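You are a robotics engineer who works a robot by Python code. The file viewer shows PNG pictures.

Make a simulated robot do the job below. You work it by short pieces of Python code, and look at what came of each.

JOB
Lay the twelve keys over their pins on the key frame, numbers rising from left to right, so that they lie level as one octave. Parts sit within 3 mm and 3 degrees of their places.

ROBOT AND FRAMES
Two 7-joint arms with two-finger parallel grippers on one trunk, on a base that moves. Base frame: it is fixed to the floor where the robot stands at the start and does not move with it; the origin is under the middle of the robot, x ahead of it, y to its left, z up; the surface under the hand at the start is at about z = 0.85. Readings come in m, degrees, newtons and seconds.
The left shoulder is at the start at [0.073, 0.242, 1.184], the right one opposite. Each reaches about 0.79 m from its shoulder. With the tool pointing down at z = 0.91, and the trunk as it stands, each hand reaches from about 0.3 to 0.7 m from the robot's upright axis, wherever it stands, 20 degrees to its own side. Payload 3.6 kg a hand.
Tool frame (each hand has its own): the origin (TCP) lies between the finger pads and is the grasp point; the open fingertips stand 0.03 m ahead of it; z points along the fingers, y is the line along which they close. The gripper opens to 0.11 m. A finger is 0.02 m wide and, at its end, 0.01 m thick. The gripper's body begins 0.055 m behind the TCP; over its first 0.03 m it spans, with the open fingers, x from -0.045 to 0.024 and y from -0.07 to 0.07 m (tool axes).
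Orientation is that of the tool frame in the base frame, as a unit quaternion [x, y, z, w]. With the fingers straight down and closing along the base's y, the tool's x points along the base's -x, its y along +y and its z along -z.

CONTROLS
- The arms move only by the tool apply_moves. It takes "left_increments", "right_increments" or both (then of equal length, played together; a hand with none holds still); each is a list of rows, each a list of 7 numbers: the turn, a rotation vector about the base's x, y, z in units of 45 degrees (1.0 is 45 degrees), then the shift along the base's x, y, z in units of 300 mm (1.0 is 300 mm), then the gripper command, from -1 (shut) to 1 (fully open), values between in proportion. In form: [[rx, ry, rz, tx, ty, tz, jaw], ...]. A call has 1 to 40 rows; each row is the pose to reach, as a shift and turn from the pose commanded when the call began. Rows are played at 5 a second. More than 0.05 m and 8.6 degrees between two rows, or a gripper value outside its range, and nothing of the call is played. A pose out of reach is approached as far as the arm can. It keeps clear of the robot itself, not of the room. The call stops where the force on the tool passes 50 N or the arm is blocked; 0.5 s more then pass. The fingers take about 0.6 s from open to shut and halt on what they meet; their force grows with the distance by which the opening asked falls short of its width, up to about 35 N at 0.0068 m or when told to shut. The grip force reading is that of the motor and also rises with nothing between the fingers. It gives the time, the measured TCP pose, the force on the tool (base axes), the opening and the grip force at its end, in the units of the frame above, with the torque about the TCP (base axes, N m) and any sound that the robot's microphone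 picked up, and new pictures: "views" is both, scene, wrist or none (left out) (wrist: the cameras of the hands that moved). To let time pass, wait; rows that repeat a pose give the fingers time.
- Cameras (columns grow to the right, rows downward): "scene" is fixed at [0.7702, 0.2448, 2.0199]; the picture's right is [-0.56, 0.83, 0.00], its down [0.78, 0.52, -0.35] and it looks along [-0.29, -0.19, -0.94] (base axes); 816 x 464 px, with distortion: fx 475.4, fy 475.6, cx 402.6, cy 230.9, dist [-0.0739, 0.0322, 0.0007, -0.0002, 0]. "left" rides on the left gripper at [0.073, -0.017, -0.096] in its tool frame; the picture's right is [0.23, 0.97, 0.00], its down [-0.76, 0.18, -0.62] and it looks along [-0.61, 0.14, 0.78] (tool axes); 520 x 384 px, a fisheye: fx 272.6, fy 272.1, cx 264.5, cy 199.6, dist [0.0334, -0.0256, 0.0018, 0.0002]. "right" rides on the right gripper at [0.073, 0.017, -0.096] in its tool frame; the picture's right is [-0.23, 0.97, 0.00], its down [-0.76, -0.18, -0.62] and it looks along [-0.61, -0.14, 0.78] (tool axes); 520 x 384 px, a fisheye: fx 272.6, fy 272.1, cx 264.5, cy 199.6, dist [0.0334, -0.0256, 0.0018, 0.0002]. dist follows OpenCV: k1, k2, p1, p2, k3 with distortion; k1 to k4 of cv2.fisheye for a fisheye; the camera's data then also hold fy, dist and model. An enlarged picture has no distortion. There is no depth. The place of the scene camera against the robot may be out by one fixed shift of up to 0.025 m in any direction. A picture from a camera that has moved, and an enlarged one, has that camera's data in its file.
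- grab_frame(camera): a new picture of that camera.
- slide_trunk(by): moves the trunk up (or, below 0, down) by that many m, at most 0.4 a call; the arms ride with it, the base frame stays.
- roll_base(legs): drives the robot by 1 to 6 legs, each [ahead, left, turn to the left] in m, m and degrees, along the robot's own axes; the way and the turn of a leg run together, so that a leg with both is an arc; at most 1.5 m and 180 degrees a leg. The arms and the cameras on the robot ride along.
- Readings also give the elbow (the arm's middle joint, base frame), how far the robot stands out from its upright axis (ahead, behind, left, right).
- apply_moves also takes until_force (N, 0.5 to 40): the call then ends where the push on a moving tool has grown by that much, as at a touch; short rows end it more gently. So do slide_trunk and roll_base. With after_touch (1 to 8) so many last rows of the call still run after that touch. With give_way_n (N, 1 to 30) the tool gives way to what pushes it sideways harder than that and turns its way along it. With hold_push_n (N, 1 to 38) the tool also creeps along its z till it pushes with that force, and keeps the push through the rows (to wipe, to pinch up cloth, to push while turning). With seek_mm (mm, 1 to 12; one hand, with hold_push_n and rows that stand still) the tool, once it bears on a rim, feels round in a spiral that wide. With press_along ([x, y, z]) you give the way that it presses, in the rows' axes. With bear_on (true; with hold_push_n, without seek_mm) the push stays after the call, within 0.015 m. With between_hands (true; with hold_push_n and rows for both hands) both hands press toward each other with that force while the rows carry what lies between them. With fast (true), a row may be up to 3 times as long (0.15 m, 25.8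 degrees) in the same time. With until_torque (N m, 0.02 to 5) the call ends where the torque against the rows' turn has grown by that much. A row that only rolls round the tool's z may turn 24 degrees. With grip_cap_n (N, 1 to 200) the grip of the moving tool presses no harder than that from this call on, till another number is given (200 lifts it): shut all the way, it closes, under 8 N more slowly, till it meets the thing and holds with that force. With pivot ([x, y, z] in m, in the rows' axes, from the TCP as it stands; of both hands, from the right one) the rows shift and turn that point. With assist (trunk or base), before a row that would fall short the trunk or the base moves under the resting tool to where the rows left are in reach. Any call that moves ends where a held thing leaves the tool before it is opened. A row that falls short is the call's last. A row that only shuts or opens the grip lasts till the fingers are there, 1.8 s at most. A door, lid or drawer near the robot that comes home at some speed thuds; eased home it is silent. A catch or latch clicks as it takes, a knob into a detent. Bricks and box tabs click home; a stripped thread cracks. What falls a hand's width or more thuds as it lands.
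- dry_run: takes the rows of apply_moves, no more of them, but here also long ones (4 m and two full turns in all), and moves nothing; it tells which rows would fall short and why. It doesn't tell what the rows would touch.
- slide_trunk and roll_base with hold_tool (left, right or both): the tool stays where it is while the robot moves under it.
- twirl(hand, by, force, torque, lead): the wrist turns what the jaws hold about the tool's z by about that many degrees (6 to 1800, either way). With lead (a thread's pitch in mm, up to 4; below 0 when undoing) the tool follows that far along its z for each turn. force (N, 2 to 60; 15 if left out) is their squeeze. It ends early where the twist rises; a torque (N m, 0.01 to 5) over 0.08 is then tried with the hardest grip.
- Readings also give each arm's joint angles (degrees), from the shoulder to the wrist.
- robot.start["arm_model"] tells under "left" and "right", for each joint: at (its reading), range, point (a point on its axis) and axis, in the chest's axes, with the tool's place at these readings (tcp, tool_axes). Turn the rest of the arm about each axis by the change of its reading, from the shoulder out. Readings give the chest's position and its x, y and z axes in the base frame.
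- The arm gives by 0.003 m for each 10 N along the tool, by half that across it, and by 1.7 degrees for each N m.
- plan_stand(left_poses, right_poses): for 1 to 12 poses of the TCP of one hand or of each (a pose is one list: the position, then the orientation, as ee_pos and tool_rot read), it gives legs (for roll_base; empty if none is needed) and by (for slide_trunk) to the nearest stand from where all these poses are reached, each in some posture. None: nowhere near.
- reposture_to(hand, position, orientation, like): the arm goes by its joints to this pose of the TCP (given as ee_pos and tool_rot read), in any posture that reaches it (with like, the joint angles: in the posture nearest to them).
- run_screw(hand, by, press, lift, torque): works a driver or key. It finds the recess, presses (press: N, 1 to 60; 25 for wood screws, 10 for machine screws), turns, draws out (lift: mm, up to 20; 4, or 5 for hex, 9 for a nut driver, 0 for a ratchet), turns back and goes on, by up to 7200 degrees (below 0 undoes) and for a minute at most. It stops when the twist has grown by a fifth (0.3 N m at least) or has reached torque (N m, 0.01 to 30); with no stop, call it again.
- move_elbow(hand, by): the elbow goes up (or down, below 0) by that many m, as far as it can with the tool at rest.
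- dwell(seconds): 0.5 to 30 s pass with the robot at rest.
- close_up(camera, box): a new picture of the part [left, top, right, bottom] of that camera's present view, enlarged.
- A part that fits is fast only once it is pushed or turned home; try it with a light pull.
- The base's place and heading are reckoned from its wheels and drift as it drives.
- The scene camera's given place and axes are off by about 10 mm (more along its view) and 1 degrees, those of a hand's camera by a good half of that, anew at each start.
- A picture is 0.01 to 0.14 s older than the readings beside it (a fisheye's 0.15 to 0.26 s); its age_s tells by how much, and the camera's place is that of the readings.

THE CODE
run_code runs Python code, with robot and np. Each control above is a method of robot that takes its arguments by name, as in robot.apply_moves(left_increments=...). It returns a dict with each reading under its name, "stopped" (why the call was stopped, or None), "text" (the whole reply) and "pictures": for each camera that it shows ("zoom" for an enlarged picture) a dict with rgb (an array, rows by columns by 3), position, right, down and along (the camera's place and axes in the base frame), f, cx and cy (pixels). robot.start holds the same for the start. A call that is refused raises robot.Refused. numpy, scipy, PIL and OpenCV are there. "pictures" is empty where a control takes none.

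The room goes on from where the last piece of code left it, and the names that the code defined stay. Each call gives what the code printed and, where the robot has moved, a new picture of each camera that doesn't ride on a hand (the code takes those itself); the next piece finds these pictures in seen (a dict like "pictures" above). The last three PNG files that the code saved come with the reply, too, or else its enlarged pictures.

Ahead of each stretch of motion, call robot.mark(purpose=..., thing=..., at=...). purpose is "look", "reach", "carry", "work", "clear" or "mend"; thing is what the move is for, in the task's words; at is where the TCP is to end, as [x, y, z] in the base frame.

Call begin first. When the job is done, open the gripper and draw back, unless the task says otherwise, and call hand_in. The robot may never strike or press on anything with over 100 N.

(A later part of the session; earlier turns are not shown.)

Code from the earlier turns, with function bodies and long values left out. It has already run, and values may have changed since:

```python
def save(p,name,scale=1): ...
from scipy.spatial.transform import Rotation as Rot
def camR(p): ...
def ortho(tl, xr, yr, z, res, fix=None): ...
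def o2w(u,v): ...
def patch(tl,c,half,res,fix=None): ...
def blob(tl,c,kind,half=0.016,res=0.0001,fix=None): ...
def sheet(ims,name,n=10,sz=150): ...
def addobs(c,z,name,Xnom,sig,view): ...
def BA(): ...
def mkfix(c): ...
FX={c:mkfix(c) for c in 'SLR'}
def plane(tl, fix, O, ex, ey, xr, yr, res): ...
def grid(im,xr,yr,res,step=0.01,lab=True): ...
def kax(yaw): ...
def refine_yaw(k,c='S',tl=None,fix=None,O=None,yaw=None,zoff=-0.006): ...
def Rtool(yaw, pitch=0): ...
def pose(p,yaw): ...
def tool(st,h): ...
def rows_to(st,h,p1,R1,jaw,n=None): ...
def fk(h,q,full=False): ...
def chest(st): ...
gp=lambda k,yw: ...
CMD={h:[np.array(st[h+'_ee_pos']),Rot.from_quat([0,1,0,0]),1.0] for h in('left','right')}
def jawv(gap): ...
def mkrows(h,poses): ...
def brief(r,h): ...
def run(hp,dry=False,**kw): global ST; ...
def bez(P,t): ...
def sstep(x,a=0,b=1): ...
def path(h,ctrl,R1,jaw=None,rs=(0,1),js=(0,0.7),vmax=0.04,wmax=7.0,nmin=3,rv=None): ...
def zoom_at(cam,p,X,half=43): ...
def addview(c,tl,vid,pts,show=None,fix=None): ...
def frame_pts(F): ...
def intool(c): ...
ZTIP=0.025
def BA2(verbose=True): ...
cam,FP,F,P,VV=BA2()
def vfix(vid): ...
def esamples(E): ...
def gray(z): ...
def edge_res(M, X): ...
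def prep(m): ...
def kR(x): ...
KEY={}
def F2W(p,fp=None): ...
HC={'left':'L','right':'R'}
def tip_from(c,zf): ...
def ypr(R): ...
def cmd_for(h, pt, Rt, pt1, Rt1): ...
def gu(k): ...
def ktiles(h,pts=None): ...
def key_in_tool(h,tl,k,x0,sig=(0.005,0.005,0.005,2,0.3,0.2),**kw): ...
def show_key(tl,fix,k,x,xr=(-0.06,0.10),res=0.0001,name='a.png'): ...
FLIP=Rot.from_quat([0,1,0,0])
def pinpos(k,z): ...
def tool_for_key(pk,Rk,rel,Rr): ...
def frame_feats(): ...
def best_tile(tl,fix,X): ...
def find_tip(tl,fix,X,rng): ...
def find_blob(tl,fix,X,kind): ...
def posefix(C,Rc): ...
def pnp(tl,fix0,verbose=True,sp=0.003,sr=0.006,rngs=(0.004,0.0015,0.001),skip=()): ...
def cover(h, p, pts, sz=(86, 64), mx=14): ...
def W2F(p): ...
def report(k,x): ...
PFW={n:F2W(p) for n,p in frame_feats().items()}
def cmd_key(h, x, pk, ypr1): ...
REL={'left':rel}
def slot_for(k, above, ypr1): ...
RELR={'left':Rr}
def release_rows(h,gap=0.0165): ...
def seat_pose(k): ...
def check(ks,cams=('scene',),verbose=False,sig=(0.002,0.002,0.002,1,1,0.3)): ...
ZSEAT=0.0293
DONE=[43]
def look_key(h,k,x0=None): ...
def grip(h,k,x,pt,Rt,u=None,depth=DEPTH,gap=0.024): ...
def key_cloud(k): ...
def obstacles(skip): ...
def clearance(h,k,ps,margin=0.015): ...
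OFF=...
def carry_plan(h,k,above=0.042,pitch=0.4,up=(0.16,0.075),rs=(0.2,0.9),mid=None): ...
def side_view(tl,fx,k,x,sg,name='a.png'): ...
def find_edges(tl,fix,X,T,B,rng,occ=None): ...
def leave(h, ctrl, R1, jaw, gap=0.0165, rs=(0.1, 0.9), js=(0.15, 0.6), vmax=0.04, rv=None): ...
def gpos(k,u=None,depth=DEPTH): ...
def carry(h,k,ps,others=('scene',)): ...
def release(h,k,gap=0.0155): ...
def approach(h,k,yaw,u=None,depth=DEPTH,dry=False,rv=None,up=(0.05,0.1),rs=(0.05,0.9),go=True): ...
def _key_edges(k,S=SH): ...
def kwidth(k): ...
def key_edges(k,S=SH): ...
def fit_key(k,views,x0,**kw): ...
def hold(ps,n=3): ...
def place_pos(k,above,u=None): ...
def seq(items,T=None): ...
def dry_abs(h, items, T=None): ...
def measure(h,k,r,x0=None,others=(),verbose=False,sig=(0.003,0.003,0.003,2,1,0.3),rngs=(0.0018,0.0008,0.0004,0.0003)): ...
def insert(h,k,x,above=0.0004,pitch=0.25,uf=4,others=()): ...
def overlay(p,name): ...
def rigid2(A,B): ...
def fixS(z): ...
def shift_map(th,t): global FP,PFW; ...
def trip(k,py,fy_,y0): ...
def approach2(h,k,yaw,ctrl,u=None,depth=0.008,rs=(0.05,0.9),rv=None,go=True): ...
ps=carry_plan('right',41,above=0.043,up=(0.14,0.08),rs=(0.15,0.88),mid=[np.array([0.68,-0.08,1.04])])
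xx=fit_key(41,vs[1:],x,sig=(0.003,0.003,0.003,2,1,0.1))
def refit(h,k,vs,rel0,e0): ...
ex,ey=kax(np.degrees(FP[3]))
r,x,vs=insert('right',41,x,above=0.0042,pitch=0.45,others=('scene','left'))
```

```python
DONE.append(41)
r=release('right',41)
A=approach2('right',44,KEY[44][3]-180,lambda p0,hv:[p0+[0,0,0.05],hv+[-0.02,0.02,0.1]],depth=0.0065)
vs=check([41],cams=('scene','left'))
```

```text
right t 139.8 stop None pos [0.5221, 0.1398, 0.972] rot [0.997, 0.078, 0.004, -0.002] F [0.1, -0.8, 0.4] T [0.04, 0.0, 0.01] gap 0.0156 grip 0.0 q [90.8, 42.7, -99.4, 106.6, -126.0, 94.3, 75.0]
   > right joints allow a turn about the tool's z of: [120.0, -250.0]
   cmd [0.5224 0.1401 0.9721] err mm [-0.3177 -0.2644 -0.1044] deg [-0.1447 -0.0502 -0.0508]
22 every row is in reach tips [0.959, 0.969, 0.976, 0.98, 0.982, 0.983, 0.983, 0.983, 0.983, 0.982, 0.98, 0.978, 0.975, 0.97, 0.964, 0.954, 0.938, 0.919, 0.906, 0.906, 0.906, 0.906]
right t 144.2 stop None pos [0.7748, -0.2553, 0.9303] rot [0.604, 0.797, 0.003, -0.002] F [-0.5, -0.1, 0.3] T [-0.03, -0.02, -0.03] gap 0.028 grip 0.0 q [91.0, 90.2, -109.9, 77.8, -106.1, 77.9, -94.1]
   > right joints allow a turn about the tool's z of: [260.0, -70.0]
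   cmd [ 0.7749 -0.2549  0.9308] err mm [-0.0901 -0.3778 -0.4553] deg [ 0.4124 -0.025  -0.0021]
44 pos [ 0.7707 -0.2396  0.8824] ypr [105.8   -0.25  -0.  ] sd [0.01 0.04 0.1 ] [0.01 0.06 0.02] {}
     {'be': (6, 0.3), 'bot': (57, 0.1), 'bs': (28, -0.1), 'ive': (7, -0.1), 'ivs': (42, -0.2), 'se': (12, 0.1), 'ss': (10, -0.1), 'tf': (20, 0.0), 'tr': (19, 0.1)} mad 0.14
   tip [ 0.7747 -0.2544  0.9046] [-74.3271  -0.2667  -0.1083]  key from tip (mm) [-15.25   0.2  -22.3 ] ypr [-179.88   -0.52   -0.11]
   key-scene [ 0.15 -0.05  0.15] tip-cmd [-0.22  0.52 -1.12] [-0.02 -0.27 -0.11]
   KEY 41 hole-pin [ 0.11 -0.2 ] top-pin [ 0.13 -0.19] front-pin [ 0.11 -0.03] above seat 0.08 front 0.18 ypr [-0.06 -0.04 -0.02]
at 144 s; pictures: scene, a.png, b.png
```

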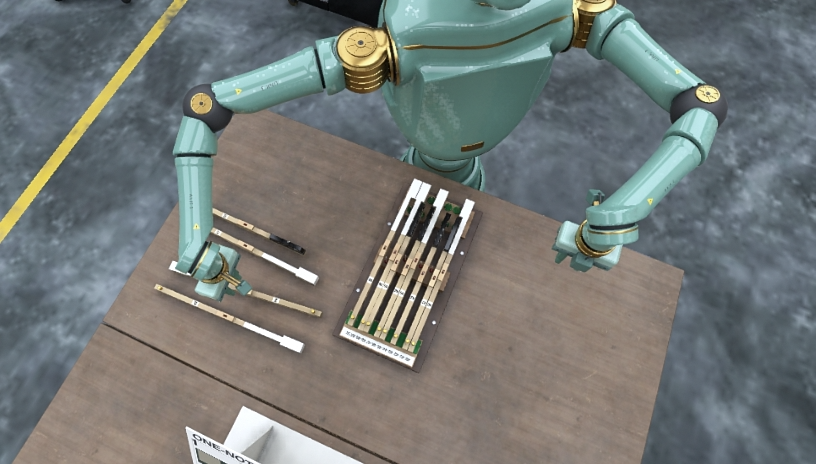

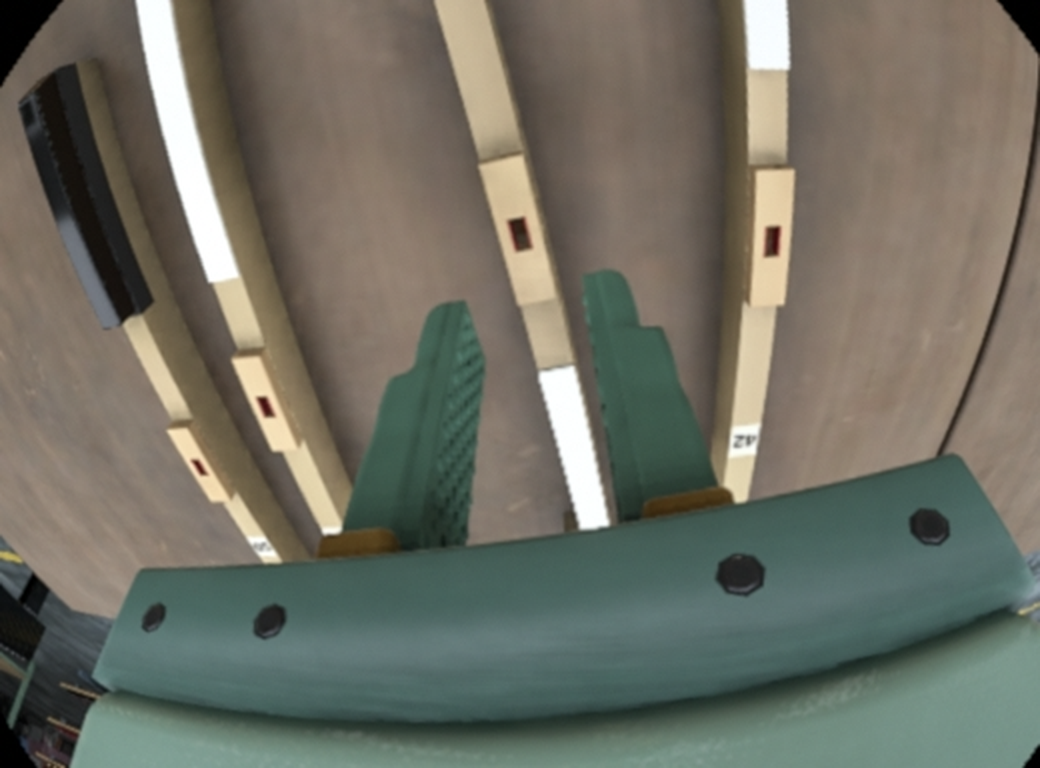

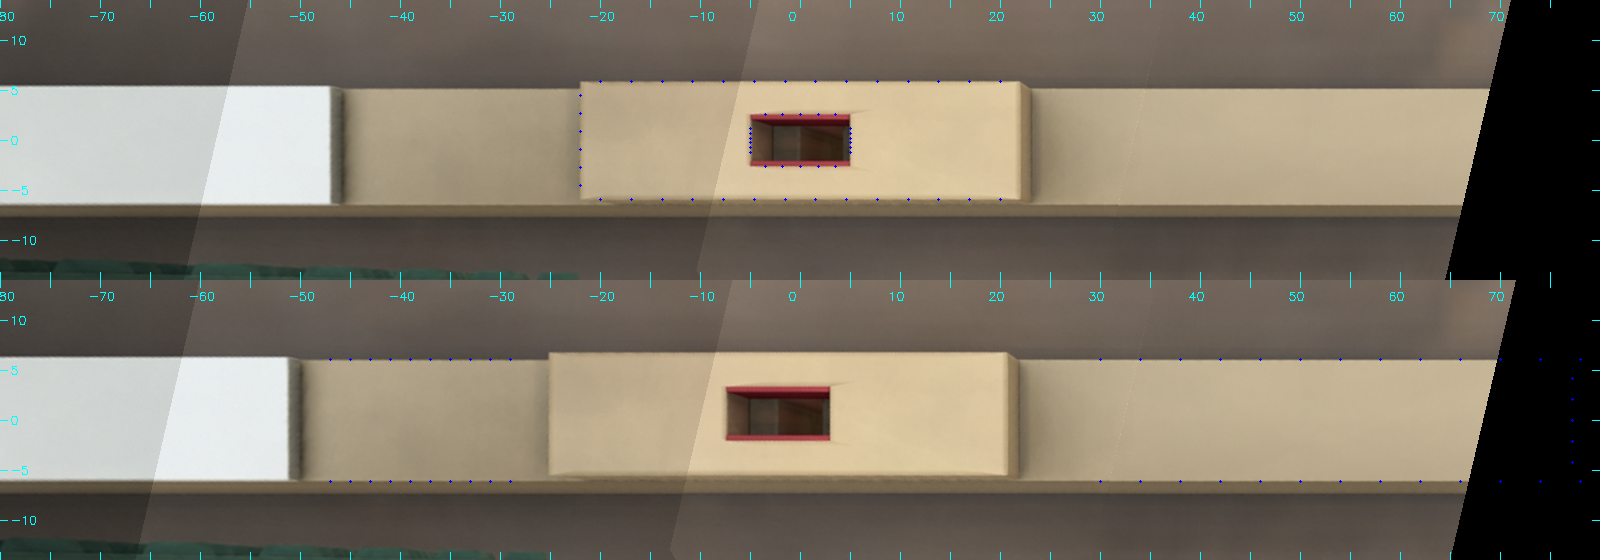

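```python
r,x2=grip('right',44,*A,depth=0.0063)
REL0=REL['right'].copy(); e=RELR['right'].as_euler('ZYX',degrees=True)*[1,-1,1]; E0=[e[0],-0.25,e[2]]
RELR['right']=Rot.from_euler('ZYX',np.array(E0)*[1,-1,1],degrees=True)
OFF['right']=(np.array([-0.0015,0.0005,-0.0012]),Rot.from_euler('ZYX',[0.15,0,0],degrees=True))
ps=carry_plan('right',44,above=0.0435,pitch=1.1,up=(0.14,0.08),rs=(0.15,0.88))
```

```text
step [  0.37  -0.6  -28.46] -0.02
right t 147.3 stop None pos [0.7748, -0.256, 0.9018] rot [0.605, 0.796, 0.005, -0.001] F [0.4, -0.8, 1.8] T [-0.03, 0.02, 0.03] gap 0.0114 grip 34.9 q [87.1, 87.7, -111.9, 75.2, -100.9, 70.7, -92.7]
   > right joints allow a turn about the tool's z of: [260.0, -80.0]
   cmd [ 0.7753 -0.2555  0.9023] err mm [-0.4566 -0.4766 -0.4983] deg [ 0.5259 -0.2549 -0.1379]
44 pos [ 0.7694 -0.2391  0.8825] ypr [105.61   0.39   0.05] sd [0.01 0.04 0.08] [0.01 0.08 0.02] {}
     {'be': (5, -0.3), 'bot': (31, 0.1), 'bs': (20, 0.0), 'ivs': (7, 0.3), 'se': (12, 0.1), 'ss': (10, -0.3), 'tf': (10, 0.3), 'tr': (18, -0.0)} mad 0.16
   tip [ 0.7739 -0.2546  0.8773] [-74.3948  -0.2409   0.1978]  key from tip (mm) [-16.14  -0.15   5.17] ypr [-179.99    0.15    0.25]
clear mm [13 38 67 88 27 35 41 46 49 52 54 56 57 58 58 58 53 50 43 33 19  7  7  7  7] axis dist 0.247
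25 every row is in reach
at 147 s; pictures: scene, a.png
```

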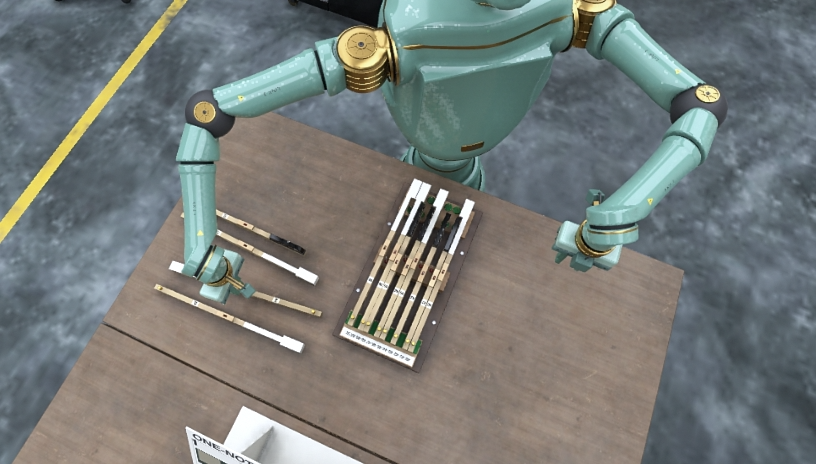

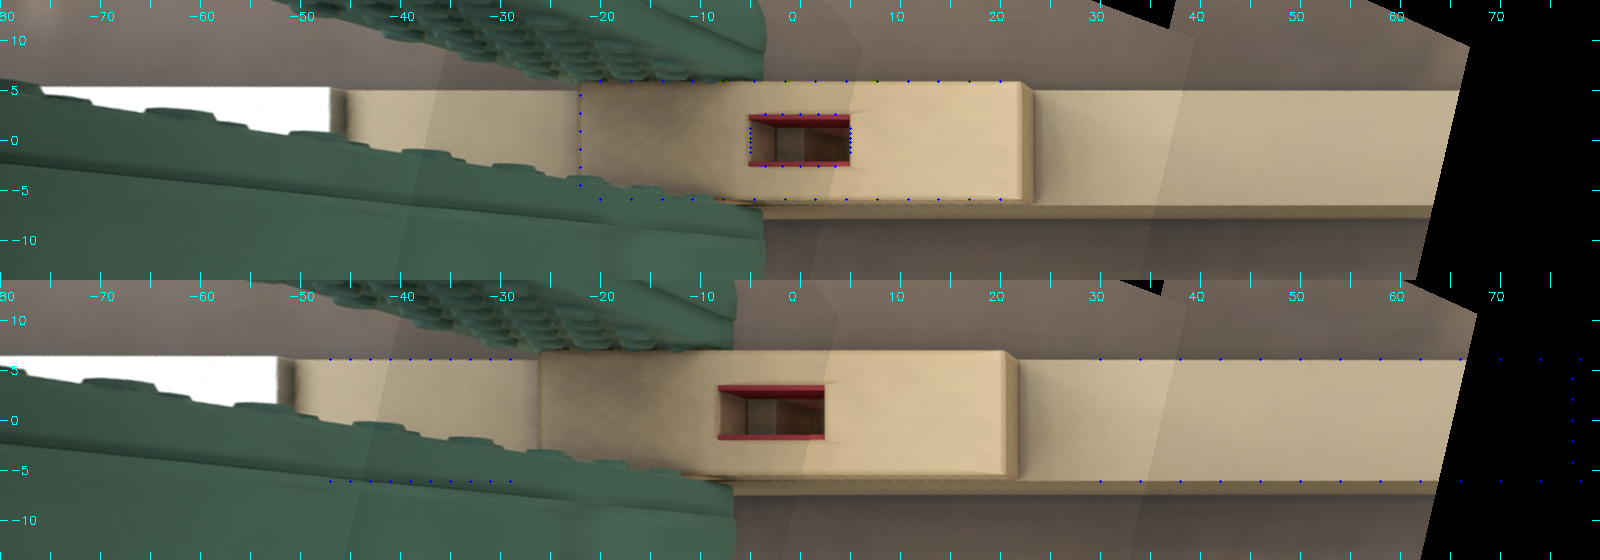

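```python
tl=ktiles('right'); xk=x2.copy(); xk[4]=0; xk[2]+=0.0006
x3,REL0,Rr=key_in_tool('right',tl,44,xk,sig=(0.005,0.005,0.005,2,0.02,0.2),rngs=(0.0012,0.0008,0.0004))
e=Rr.as_euler('ZYX',degrees=True)*[1,-1,1]; E0=[e[0],-0.25,e[2]]
def setgrip(h,rel,e): REL[h]=np.array(rel); RELR[h]=Rot.from_euler('ZYX',np.array(e)*[1,-1,1],degrees=True)
setgrip('right',REL0,E0)
ps=carry_plan('right',44,above=0.0435,pitch=1.1,up=(0.14,0.08),rs=(0.15,0.88))
def views_at(h,k,r,others=('scene','left')):
    c=HC[h]; pl=FX[c](r['pictures'][h] if h in r['pictures'] else robot.grab_frame(camera=h)['pictures'][h])
    tl=ktiles(h)+cover(h,pl,[PFW[n] for n in PFW if n[0] in 'trbf'],mx=9)
    fx,ob=pnp(tl,FX[c],sp=0.004,rngs=(0.005,0.002,0.001)); vs=[(tl,fx)]
    pt,Rt=tip_from(c,fx(tl[0])); Rh=Rt*FLIP.inv(); kp=[pt+Rh.apply(REL[h])+(Rh*RELR[h]).apply([u,0,-0.006]) for u in np.arange(-0.19,0.2,0.02)]
    print('   level %.1f'%((W2F(pt)[2]-ZSEAT+0.028)*1000),'tip-cmd',((pt-CMD[h][0]-CMD[h][1].apply([0,0,ZTIP]))*1000).round(2),(ypr(Rt)-ypr(CMD[h][1])).round(2))
    for o in others:
        oc={'scene':'S','left':'L','right':'R'}[o]; po=FX[oc](robot.grab_frame(camera=o)['pictures'][o])
        t2=cover(o,po,kp+list(PFW.values()),sz=(136,76) if o=='scene' else (86,64),mx=8)
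        f2,_=pnp(t2,FX[oc],verbose=False,**(dict(sp=0.0005,sr=0.0005) if o=='scene' else {})); vs.append((t2,f2))
    return vs
def carry2(h,k,ps):
    robot.mark(purpose='carry',thing='key %d'%k,at=list(map(float,ps[-1][0])))
    r=run({h:ps},views='wrist'); save(r['pictures'][h],'a.png',2); vs=views_at(h,k,r)
    return r,refit(h,k,vs,REL0,E0),vs
r,x,vs=carry2('right',44,ps)
```

```text
44 pos [ 0.7694 -0.2391  0.8826] ypr [105.67   0.01   0.04] sd [0.01 0.05 0.09] [0.01 0.02 0.02] {}
     {'be': (5, -1.3), 'bot': (31, -0.0), 'bs': (19, 0.1), 'ivs': (7, 0.1), 'se': (12, 0.3), 'ss': (10, -0.3), 'tf': (10, 0.2), 'tr': (18, 0.1)} mad 0.13
   tip [ 0.7739 -0.2546  0.8773] [-74.3948  -0.2409   0.1978]  key from tip (mm) [-16.17  -0.14   5.23] ypr [-179.94   -0.23    0.23]
clear mm [13 38 67 88 27 35 41 46 49 52 54 56 57 58 58 58 53 50 43 33 19  7  7  7  7] axis dist 0.247
25 every row is in reach
right t 152.4 stop None pos [0.4749, 0.0899, 0.9853] rot [0.997, 0.079, 0.013, 0.0] F [-0.1, 0.7, -0.6] T [-0.02, 0.06, 0.04] gap 0.0114 grip 35.2 q [86.8, 48.4, -94.9, 123.6, -134.2, 101.7, 82.6]
   > right joints allow a turn about the tool's z of: [110.0, -270.0]
   cmd [0.4751 0.0896 0.9862] err mm [-0.181   0.2742 -0.8835] deg [ 0.1349 -0.1146 -0.1136]
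pnp shift [-3.37 -0.29  0.4 ] [-0.06  0.03  0.14] sd [0.27 0.37 0.16] [0.12 0.1  0.04] g47:2.01 t40:0.05 t41:0.04 t42:0.11 t43:0.12 t45:0.22 t46:0.14 t47:0.06 t48:0.03 t49:0.07 t50:0.04 f50:0.21 t51:0.06
   level 65.1 tip-cmd [-1.46  0.87 -1.97] [ 0.14  0.03 -0.2 ]
from pick:
   KEY 44 hole-pin [0.08 0.43] top-pin [-0.44  0.33] front-pin [0.11 0.47] above seat 42.71 front 39.42 ypr [-0.01  1.07  0.2 ]
hand:
   KEY 44 hole-pin [0.08 0.4 ] top-pin [-0.54  0.39] front-pin [0.12 0.52] above seat 42.19 front 38.26 ypr [-0.04  1.27  0.03]
others:
   KEY 44 hole-pin [0.38 0.28] top-pin [-0.32  0.26] front-pin [0.43 0.02] above seat 42.76 front 38.27 ypr [0.08 1.45 0.04]
used:
   KEY 44 hole-pin [0.23 0.35] top-pin [-0.46  0.34] front-pin [0.29 0.28] above seat 42.59 front 38.21 ypr [0.02 1.41 0.03]
   in hand [-16.15  -0.14   5.1 ] [-179.9     0.1     0.06]
at 152 s; pictures: scene, a.png, b.png
```

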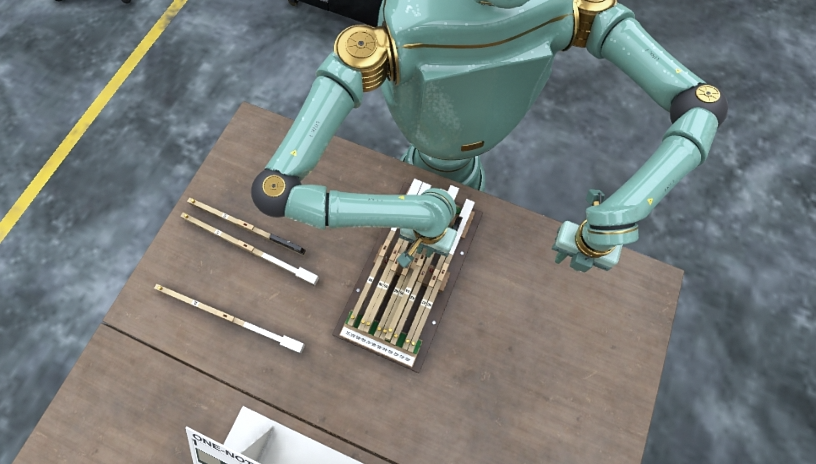

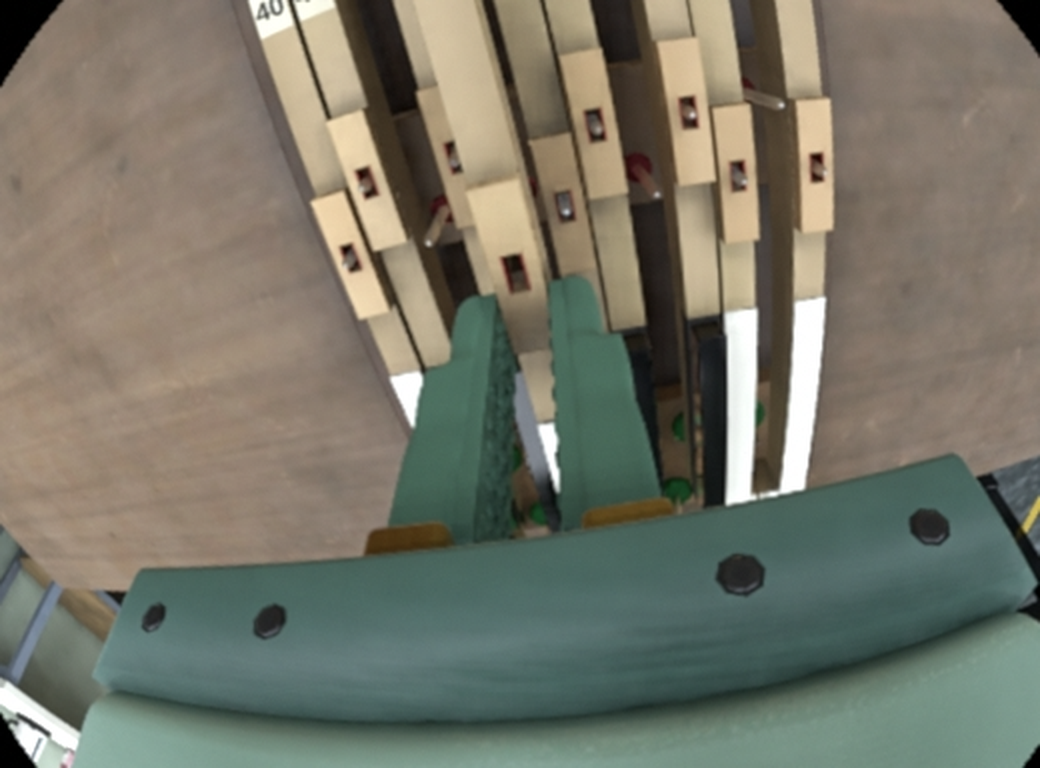

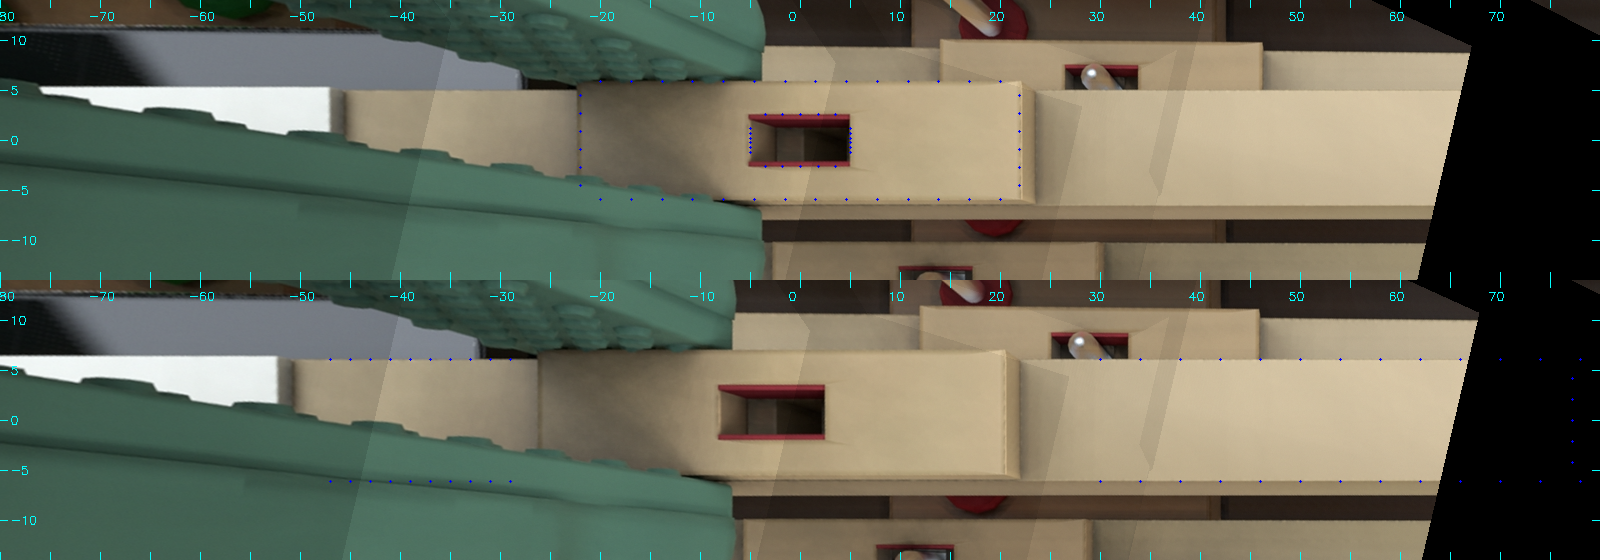

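```python
def insert2(h,k,x,above,pitch,uf=4):
    a=[np.degrees(FP[3]),pitch,0]; cur=W2F(x[:3])[2]-ZSEAT
    p1,R1=cmd_key(h,x,slot_for(k,above,a),a); j=CMD[h][2]; ps=[]
    print('   step',((p1-CMD[h][0])*1000).round(2),(ypr(R1)-ypr(CMD[h][1])).round(2))
    hs=[a_ for a_ in(0.040,0.038,0.0355,0.032,0.027,0.022,0.017,0.0125,0.009,0.0055,0.0025) if above+0.0012<a_<cur-0.0005]
    for a_ in hs+[above]: ps.append((p1+[0,0,a_-above],R1,j))
    robot.mark(purpose='carry',thing='key %d'%k,at=list(map(float,p1)))
    r=run({h:hold(ps,2)},views='wrist',until_force=uf)
    if r['stopped']: r=robot.dwell(seconds=0.5); brief(r,h)
    save(r['pictures'][h] if h in r['pictures'] else robot.grab_frame(camera=h)['pictures'][h],'a.png',2)
    vs=views_at(h,k,r); return r,refit(h,k,vs,REL[h],RELR[h].as_euler('ZYX',degrees=True)*[1,-1,1]),vs
r,x,vs=insert2('right',44,x,above=0.0064,pitch=1.3)
```

```text
step [ -0.09  -0.34 -36.16] [-0.02  0.11  0.03]
right t 155.0 stop None pos [0.4731, 0.0904, 0.9497] rot [0.997, 0.081, 0.014, 0.004] F [0.5, 0.0, -0.5] T [-0.03, 0.05, 0.0] gap 0.0114 grip 35.2 q [82.5, 47.2, -96.8, 121.2, -137.6, 98.5, 83.9]
   > right joints allow a turn about the tool's z of: [110.0, -280.0]
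   cmd [0.475  0.0893 0.95  ] err mm [-1.8948  1.1134 -0.3209] deg [-0.2691 -0.3725  0.1343]
pnp shift [-2.22  0.38  0.43] [-0.07 -0.04  0.08] sd [0.55 0.32 0.22] [0.13 0.27 0.05] t40:0.06 t41:0.04 t42:0.09 t43:0.05 t44:0.12 t45:0.13 t46:0.08 t47:0.07 t48:0.02 t49:0.04 t50:0.02 t51:0.04
   level 29.6 tip-cmd [-1.65  1.03 -1.31] [ 0.21 -0.15  0.26]
from pick:
   KEY 44 hole-pin [-0.08  0.03] top-pin [-0.81  0.26] front-pin [-0.03 -0.21] above seat 7.11 front 2.46 ypr [ 0.08  1.49 -0.47]
hand:
   KEY 44 hole-pin [0.11 0.05] top-pin [-0.7   0.27] front-pin [0.19 0.15] above seat 7.18 front 1.99 ypr [-0.03  1.66 -0.45]
others:
   KEY 44 hole-pin [-0.15 -0.08] top-pin [-0.75  0.14] front-pin [-0.12 -0.37] above seat 7.61 front 3.81 ypr [ 0.09  1.21 -0.45]
used:
   KEY 44 hole-pin [-0.08 -0.  ] top-pin [-0.72  0.22] front-pin [-0.04 -0.1 ] above seat 7.48 front 3.40 ypr [ 0.03  1.3  -0.45]
   in hand [-16.25  -0.09   5.47] [-179.95   -0.09    0.08]
at 155 s; pictures: scene, a.png, b.png
```

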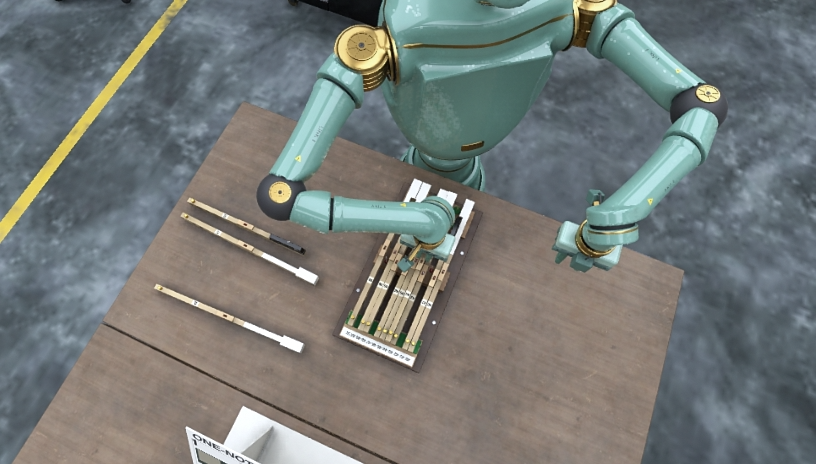

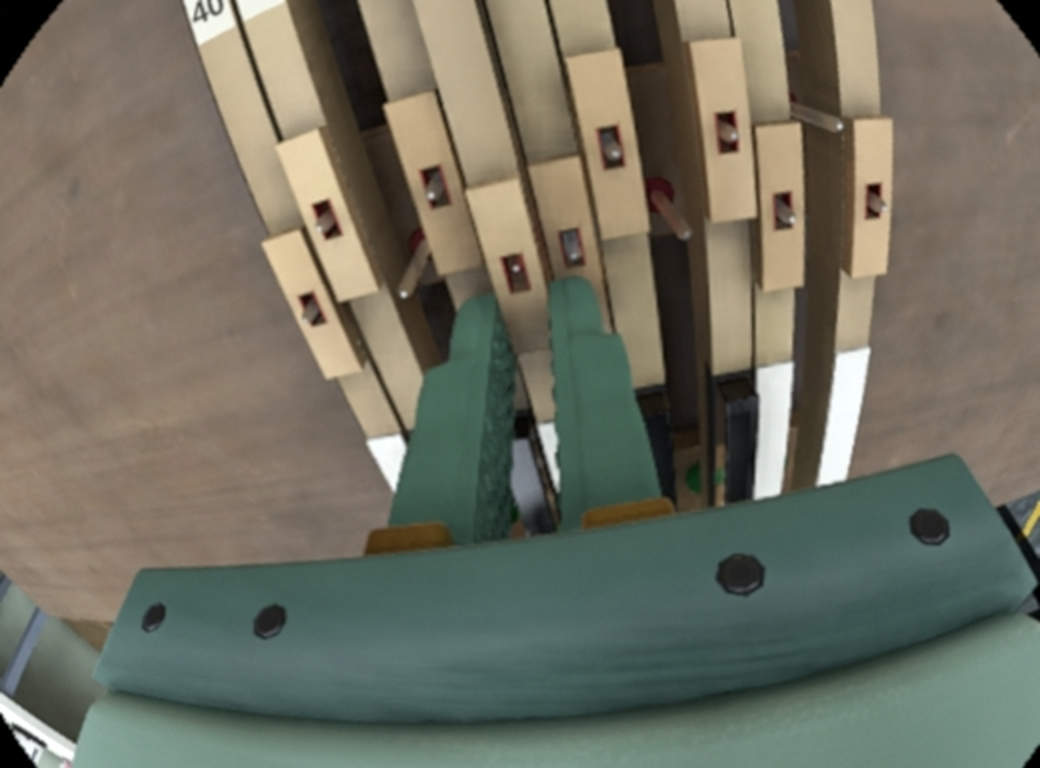

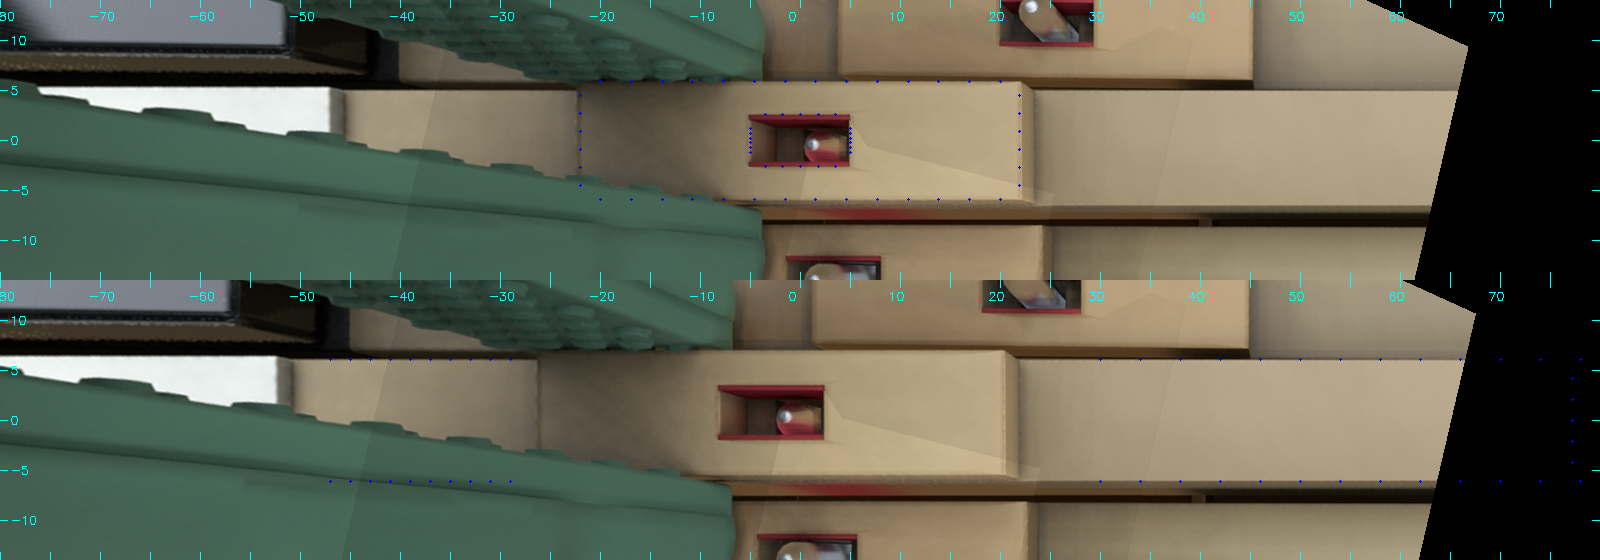

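```python
DONE.append(44)
r=release('right',44)
vs=check([44,45],cams=('scene','left'))
save(np.zeros((8,8,3),np.uint8),'z.png')
```

```text
right t 156.8 stop None pos [0.473, 0.0895, 0.9779] rot [0.997, 0.081, 0.014, 0.004] F [-0.1, -0.7, -0.2] T [0.0, -0.02, 0.0] gap 0.0152 grip 0.0 q [85.7, 47.9, -95.2, 123.0, -135.1, 101.7, 82.7]
   > right joints allow a turn about the tool's z of: [110.0, -270.0]
   cmd [0.475  0.0893 0.978 ] err mm [-1.9948  0.2134 -0.1209] deg [-0.2691 -0.3725  0.1343]
   KEY 44 hole-pin [ 0.35 -0.05] top-pin [0.3  0.14] front-pin [ 0.35 -0.08] above seat 0.04 front -0.32 ypr [ 0.01  0.11 -0.38]
   KEY 45 hole-pin [-0.11 -0.09] top-pin [-0.14  0.07] front-pin [-0.11 -0.07] above seat 0.09 front -0.12 ypr [-0.01  0.08 -0.33]
at 157 s; pictures: scene, z.png
```

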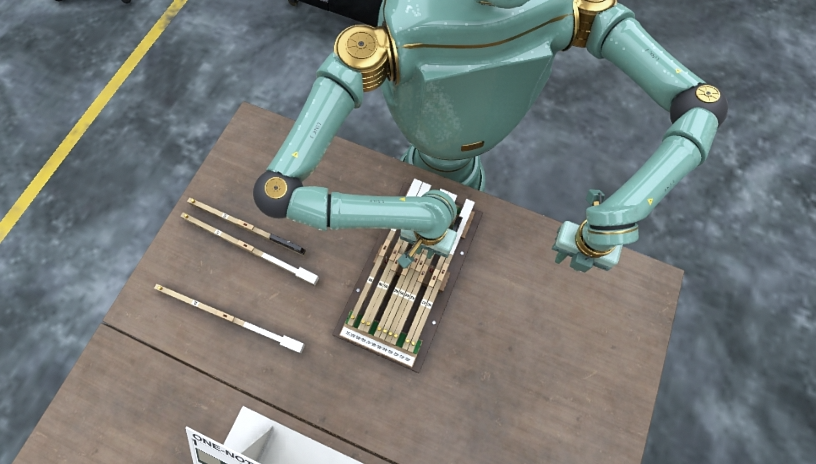

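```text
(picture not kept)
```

```python
A=approach2('right',42,KEY[42][3],lambda p0,hv:[p0+[0,0,0.045],hv+[-0.03,0.02,0.09]],depth=0.0075)
```

```text
21 every row is in reach tips [0.964, 0.972, 0.978, 0.98, 0.981, 0.981, 0.981, 0.98, 0.979, 0.977, 0.974, 0.971, 0.966, 0.96, 0.949, 0.935, 0.918, 0.905, 0.905, 0.905, 0.905]
right t 161.1 stop None pos [0.8399, -0.2187, 0.9281] rot [0.636, 0.772, 0.0, -0.001] F [-0.5, 0.0, 0.6] T [0.03, 0.02, 0.0] gap 0.0284 grip 0.0 q [86.8, 73.8, -107.7, 52.8, -98.2, 80.2, -100.2]
   > right joints allow a turn about the tool's z of: [270.0, -70.0]
   cmd [ 0.8409 -0.2193  0.9297] err mm [-0.9809  0.6033 -1.6081] deg [ 0.0728  0.0884 -0.0054]
42 pos [ 0.8446 -0.2354  0.8816] ypr [-78.97   0.26   0.13] sd [0.01 0.03 0.06] [0.01 0.03 0.02] {}
     {'be': (6, -0.8), 'bot': (57, 0.1), 'bs': (28, 0.0), 'ive': (7, -0.2), 'ivs': (25, -0.2), 'lab': (10, -0.2), 'se': (12, -0.2), 'ss': (10, -0.2), 'tf': (20, -0.3), 'tr': (38, -0.3)} mad 0.23
   tip [ 0.8406 -0.2184  0.903 ] [-79.0571   0.0039  -0.0022]  key from tip (mm) [ 17.43   0.69 -21.41] ypr [0.09 0.26 0.13]
   key-scene [ 0.59 -0.38 -0.58] tip-cmd [-0.29  0.9  -1.67] [-0.1  0.  -0. ]
at 161 s; pictures: scene, a.png, b.png
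```

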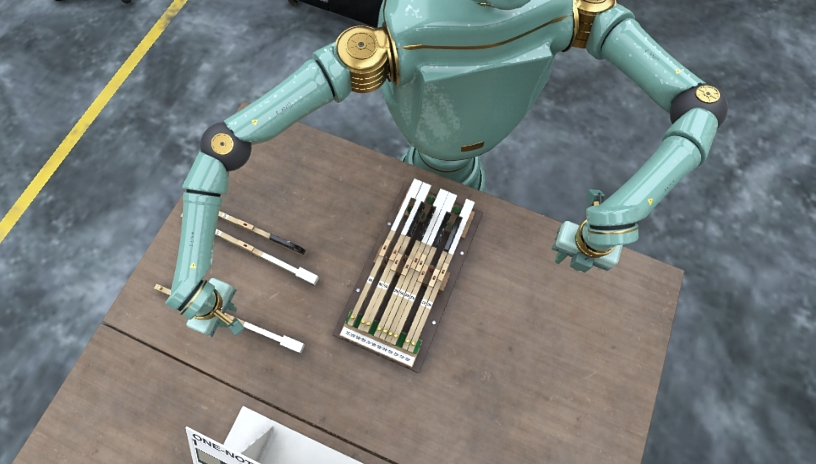

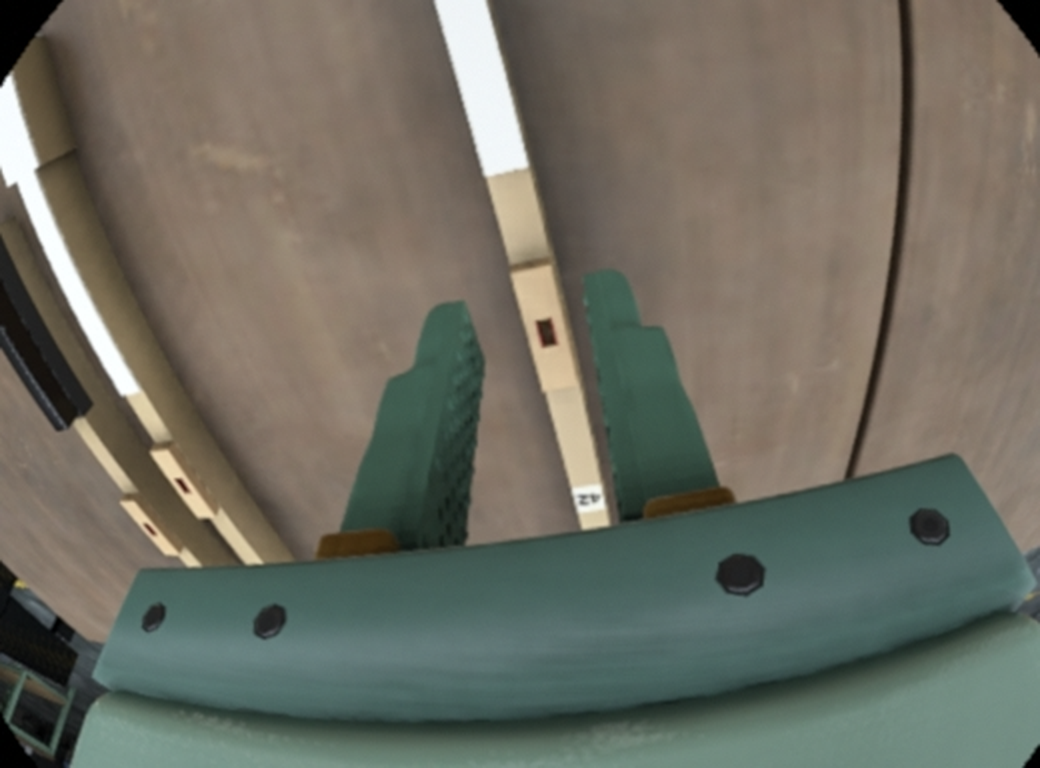

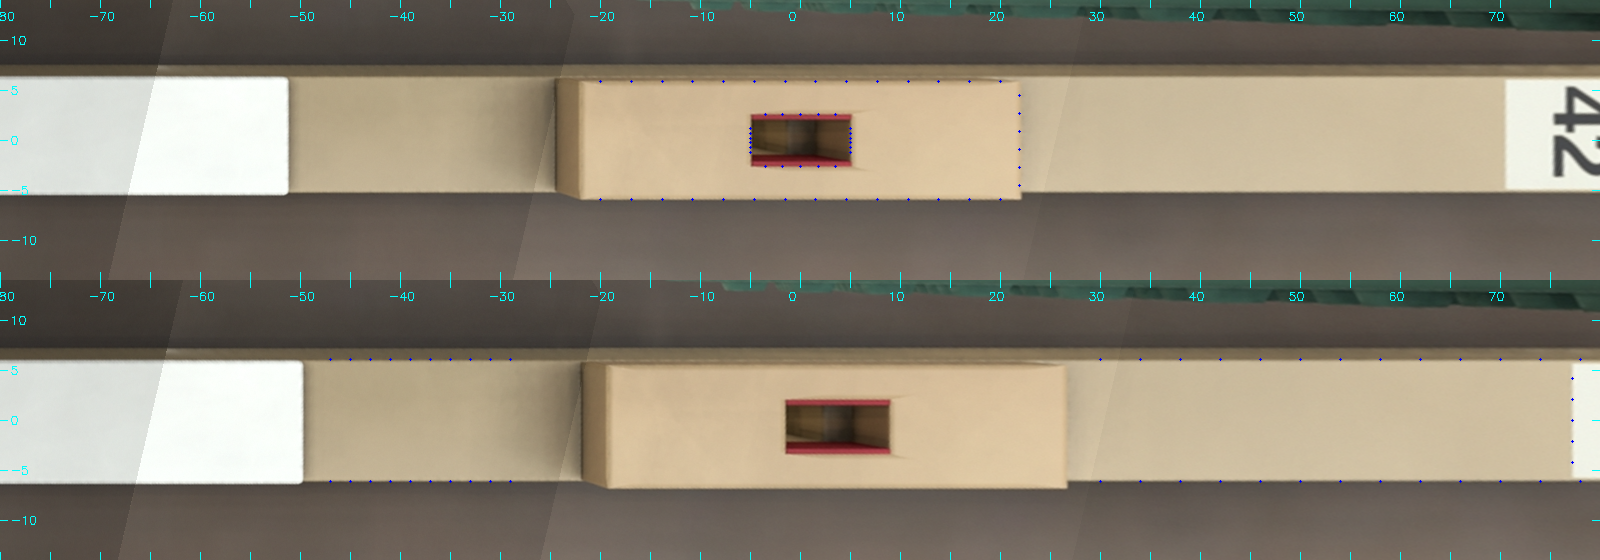

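```python
r,x2=grip('right',42,*A,depth=0.0072)
REL0=REL['right'].copy(); e=RELR['right'].as_euler('ZYX',degrees=True)*[1,-1,1]; E0=[e[0],0.1,e[2]]; setgrip('right',REL0,E0)
OFF['right']=(np.array([-0.0012,0.0008,-0.0016]),Rot.from_euler('ZYX',[-0.05,0,0],degrees=True))
ps=carry_plan('right',42,above=0.0425,pitch=0.45,up=(0.14,0.08),rs=(0.15,0.88))
```

```text
step [  0.95  -1.31 -28.68] -0.06
right t 163.6 stop None pos [0.841, -0.2209, 0.9] rot [0.635, 0.772, 0.002, 0.001] F [1.6, 0.4, 0.2] T [-0.09, -0.04, 0.02] gap 0.0117 grip 34.9 q [81.0, 71.1, -106.7, 48.4, -93.4, 75.7, -101.3]
   > right joints allow a turn about the tool's z of: [270.0, -70.0]
   cmd [ 0.8418 -0.2206  0.901 ] err mm [-0.8267 -0.2867 -1.0266] deg [ 0.104  -0.2343  0.1424]
42 pos [ 0.8441 -0.2352  0.881 ] ypr [-78.91   0.41   0.16] sd [0.01 0.02 0.04] [0.01 0.06 0.03] {}
     {'be': (1, -0.7), 'bot': (30, 0.0), 'bs': (9, -0.1), 'ive': (7, -0.1), 'ivs': (23, -0.0), 'se': (12, 0.1), 'ss': (6, -0.2), 'tf': (20, -0.2), 'tr': (5, -0.4)} mad 0.14
   tip [ 0.8412 -0.2198  0.8736] [-78.9436   0.0219   0.0821]  key from tip (mm) [15.71 -0.11  7.34] ypr [0.03 0.39 0.08]
clear mm [15 40 69 89 61 36 53 57 61 51 53 54 55 55 55 53 49 44 34 21  8  8  8  8] axis dist 0.255
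24 every row is in reach
at 164 s; pictures: scene, a.png
```

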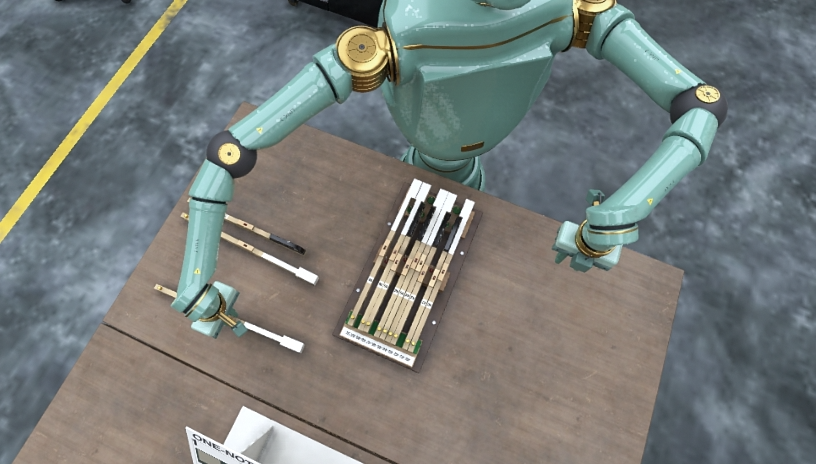

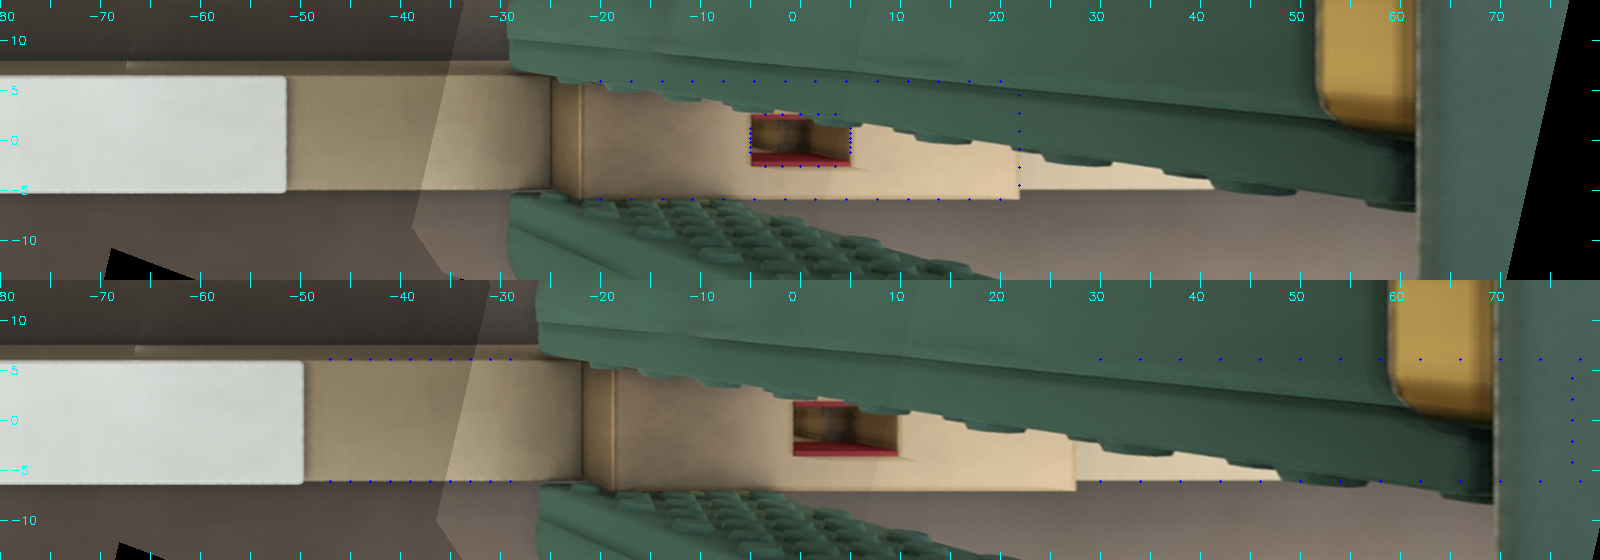

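```python
r,x,vs=carry2('right',42,ps)
```

```text
right t 168.5 stop None pos [0.4697, 0.1188, 0.9825] rot [-0.082, 0.997, 0.0, 0.0] F [-0.2, -0.8, -0.3] T [-0.01, 0.05, -0.02] gap 0.0117 grip 34.7 q [95.9, 42.4, -104.5, 118.0, -124.1, 92.4, -93.4]
   > right joints allow a turn about the tool's z of: [290.0, -90.0]
   cmd [0.4713 0.1176 0.9838] err mm [-1.5603  1.2298 -1.2622] deg [ 0.0227  0.3586 -0.0054]
pnp shift [-0.23  2.42  0.31] [ 0.12 -0.04  0.16] sd [0.21 0.24 0.15] [0.06 0.06 0.03] b0:0.07 b2:0.11 t40:0.07 t44:0.36 t45:0.01 t46:0.08 t47:0.02 t48:0.03 t49:0.04 t50:0.01 t51:0.06
   level 63.1 tip-cmd [-1.87  2.77 -1.54] [ 0.1  -0.23 -0.05]
from pick:
   KEY 42 hole-pin [-0.42  2.08] top-pin [-0.53  2.1 ] front-pin [-0.42  1.63] above seat 42.50 front 41.83 ypr [ 0.15  0.22 -0.05]
hand:
   KEY 42 hole-pin [-0.44  2.1 ] top-pin [-0.59  2.13] front-pin [-0.44  1.67] above seat 42.52 front 41.58 ypr [ 0.14  0.3  -0.06]
others:
   KEY 42 hole-pin [-0.82  1.64] top-pin [-0.82  1.66] front-pin [-0.82  1.48] above seat 42.53 front 42.54 ypr [ 0.05 -0.   -0.04]
used:
   KEY 42 hole-pin [-0.66  1.91] top-pin [-0.68  1.94] front-pin [-0.66  1.62] above seat 42.53 front 42.35 ypr [ 0.09  0.06 -0.06]
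   in hand [15.55 -0.27  7.37] [-0.02 -0.06  0.07]
at 169 s; pictures: scene, a.png, b.png
```

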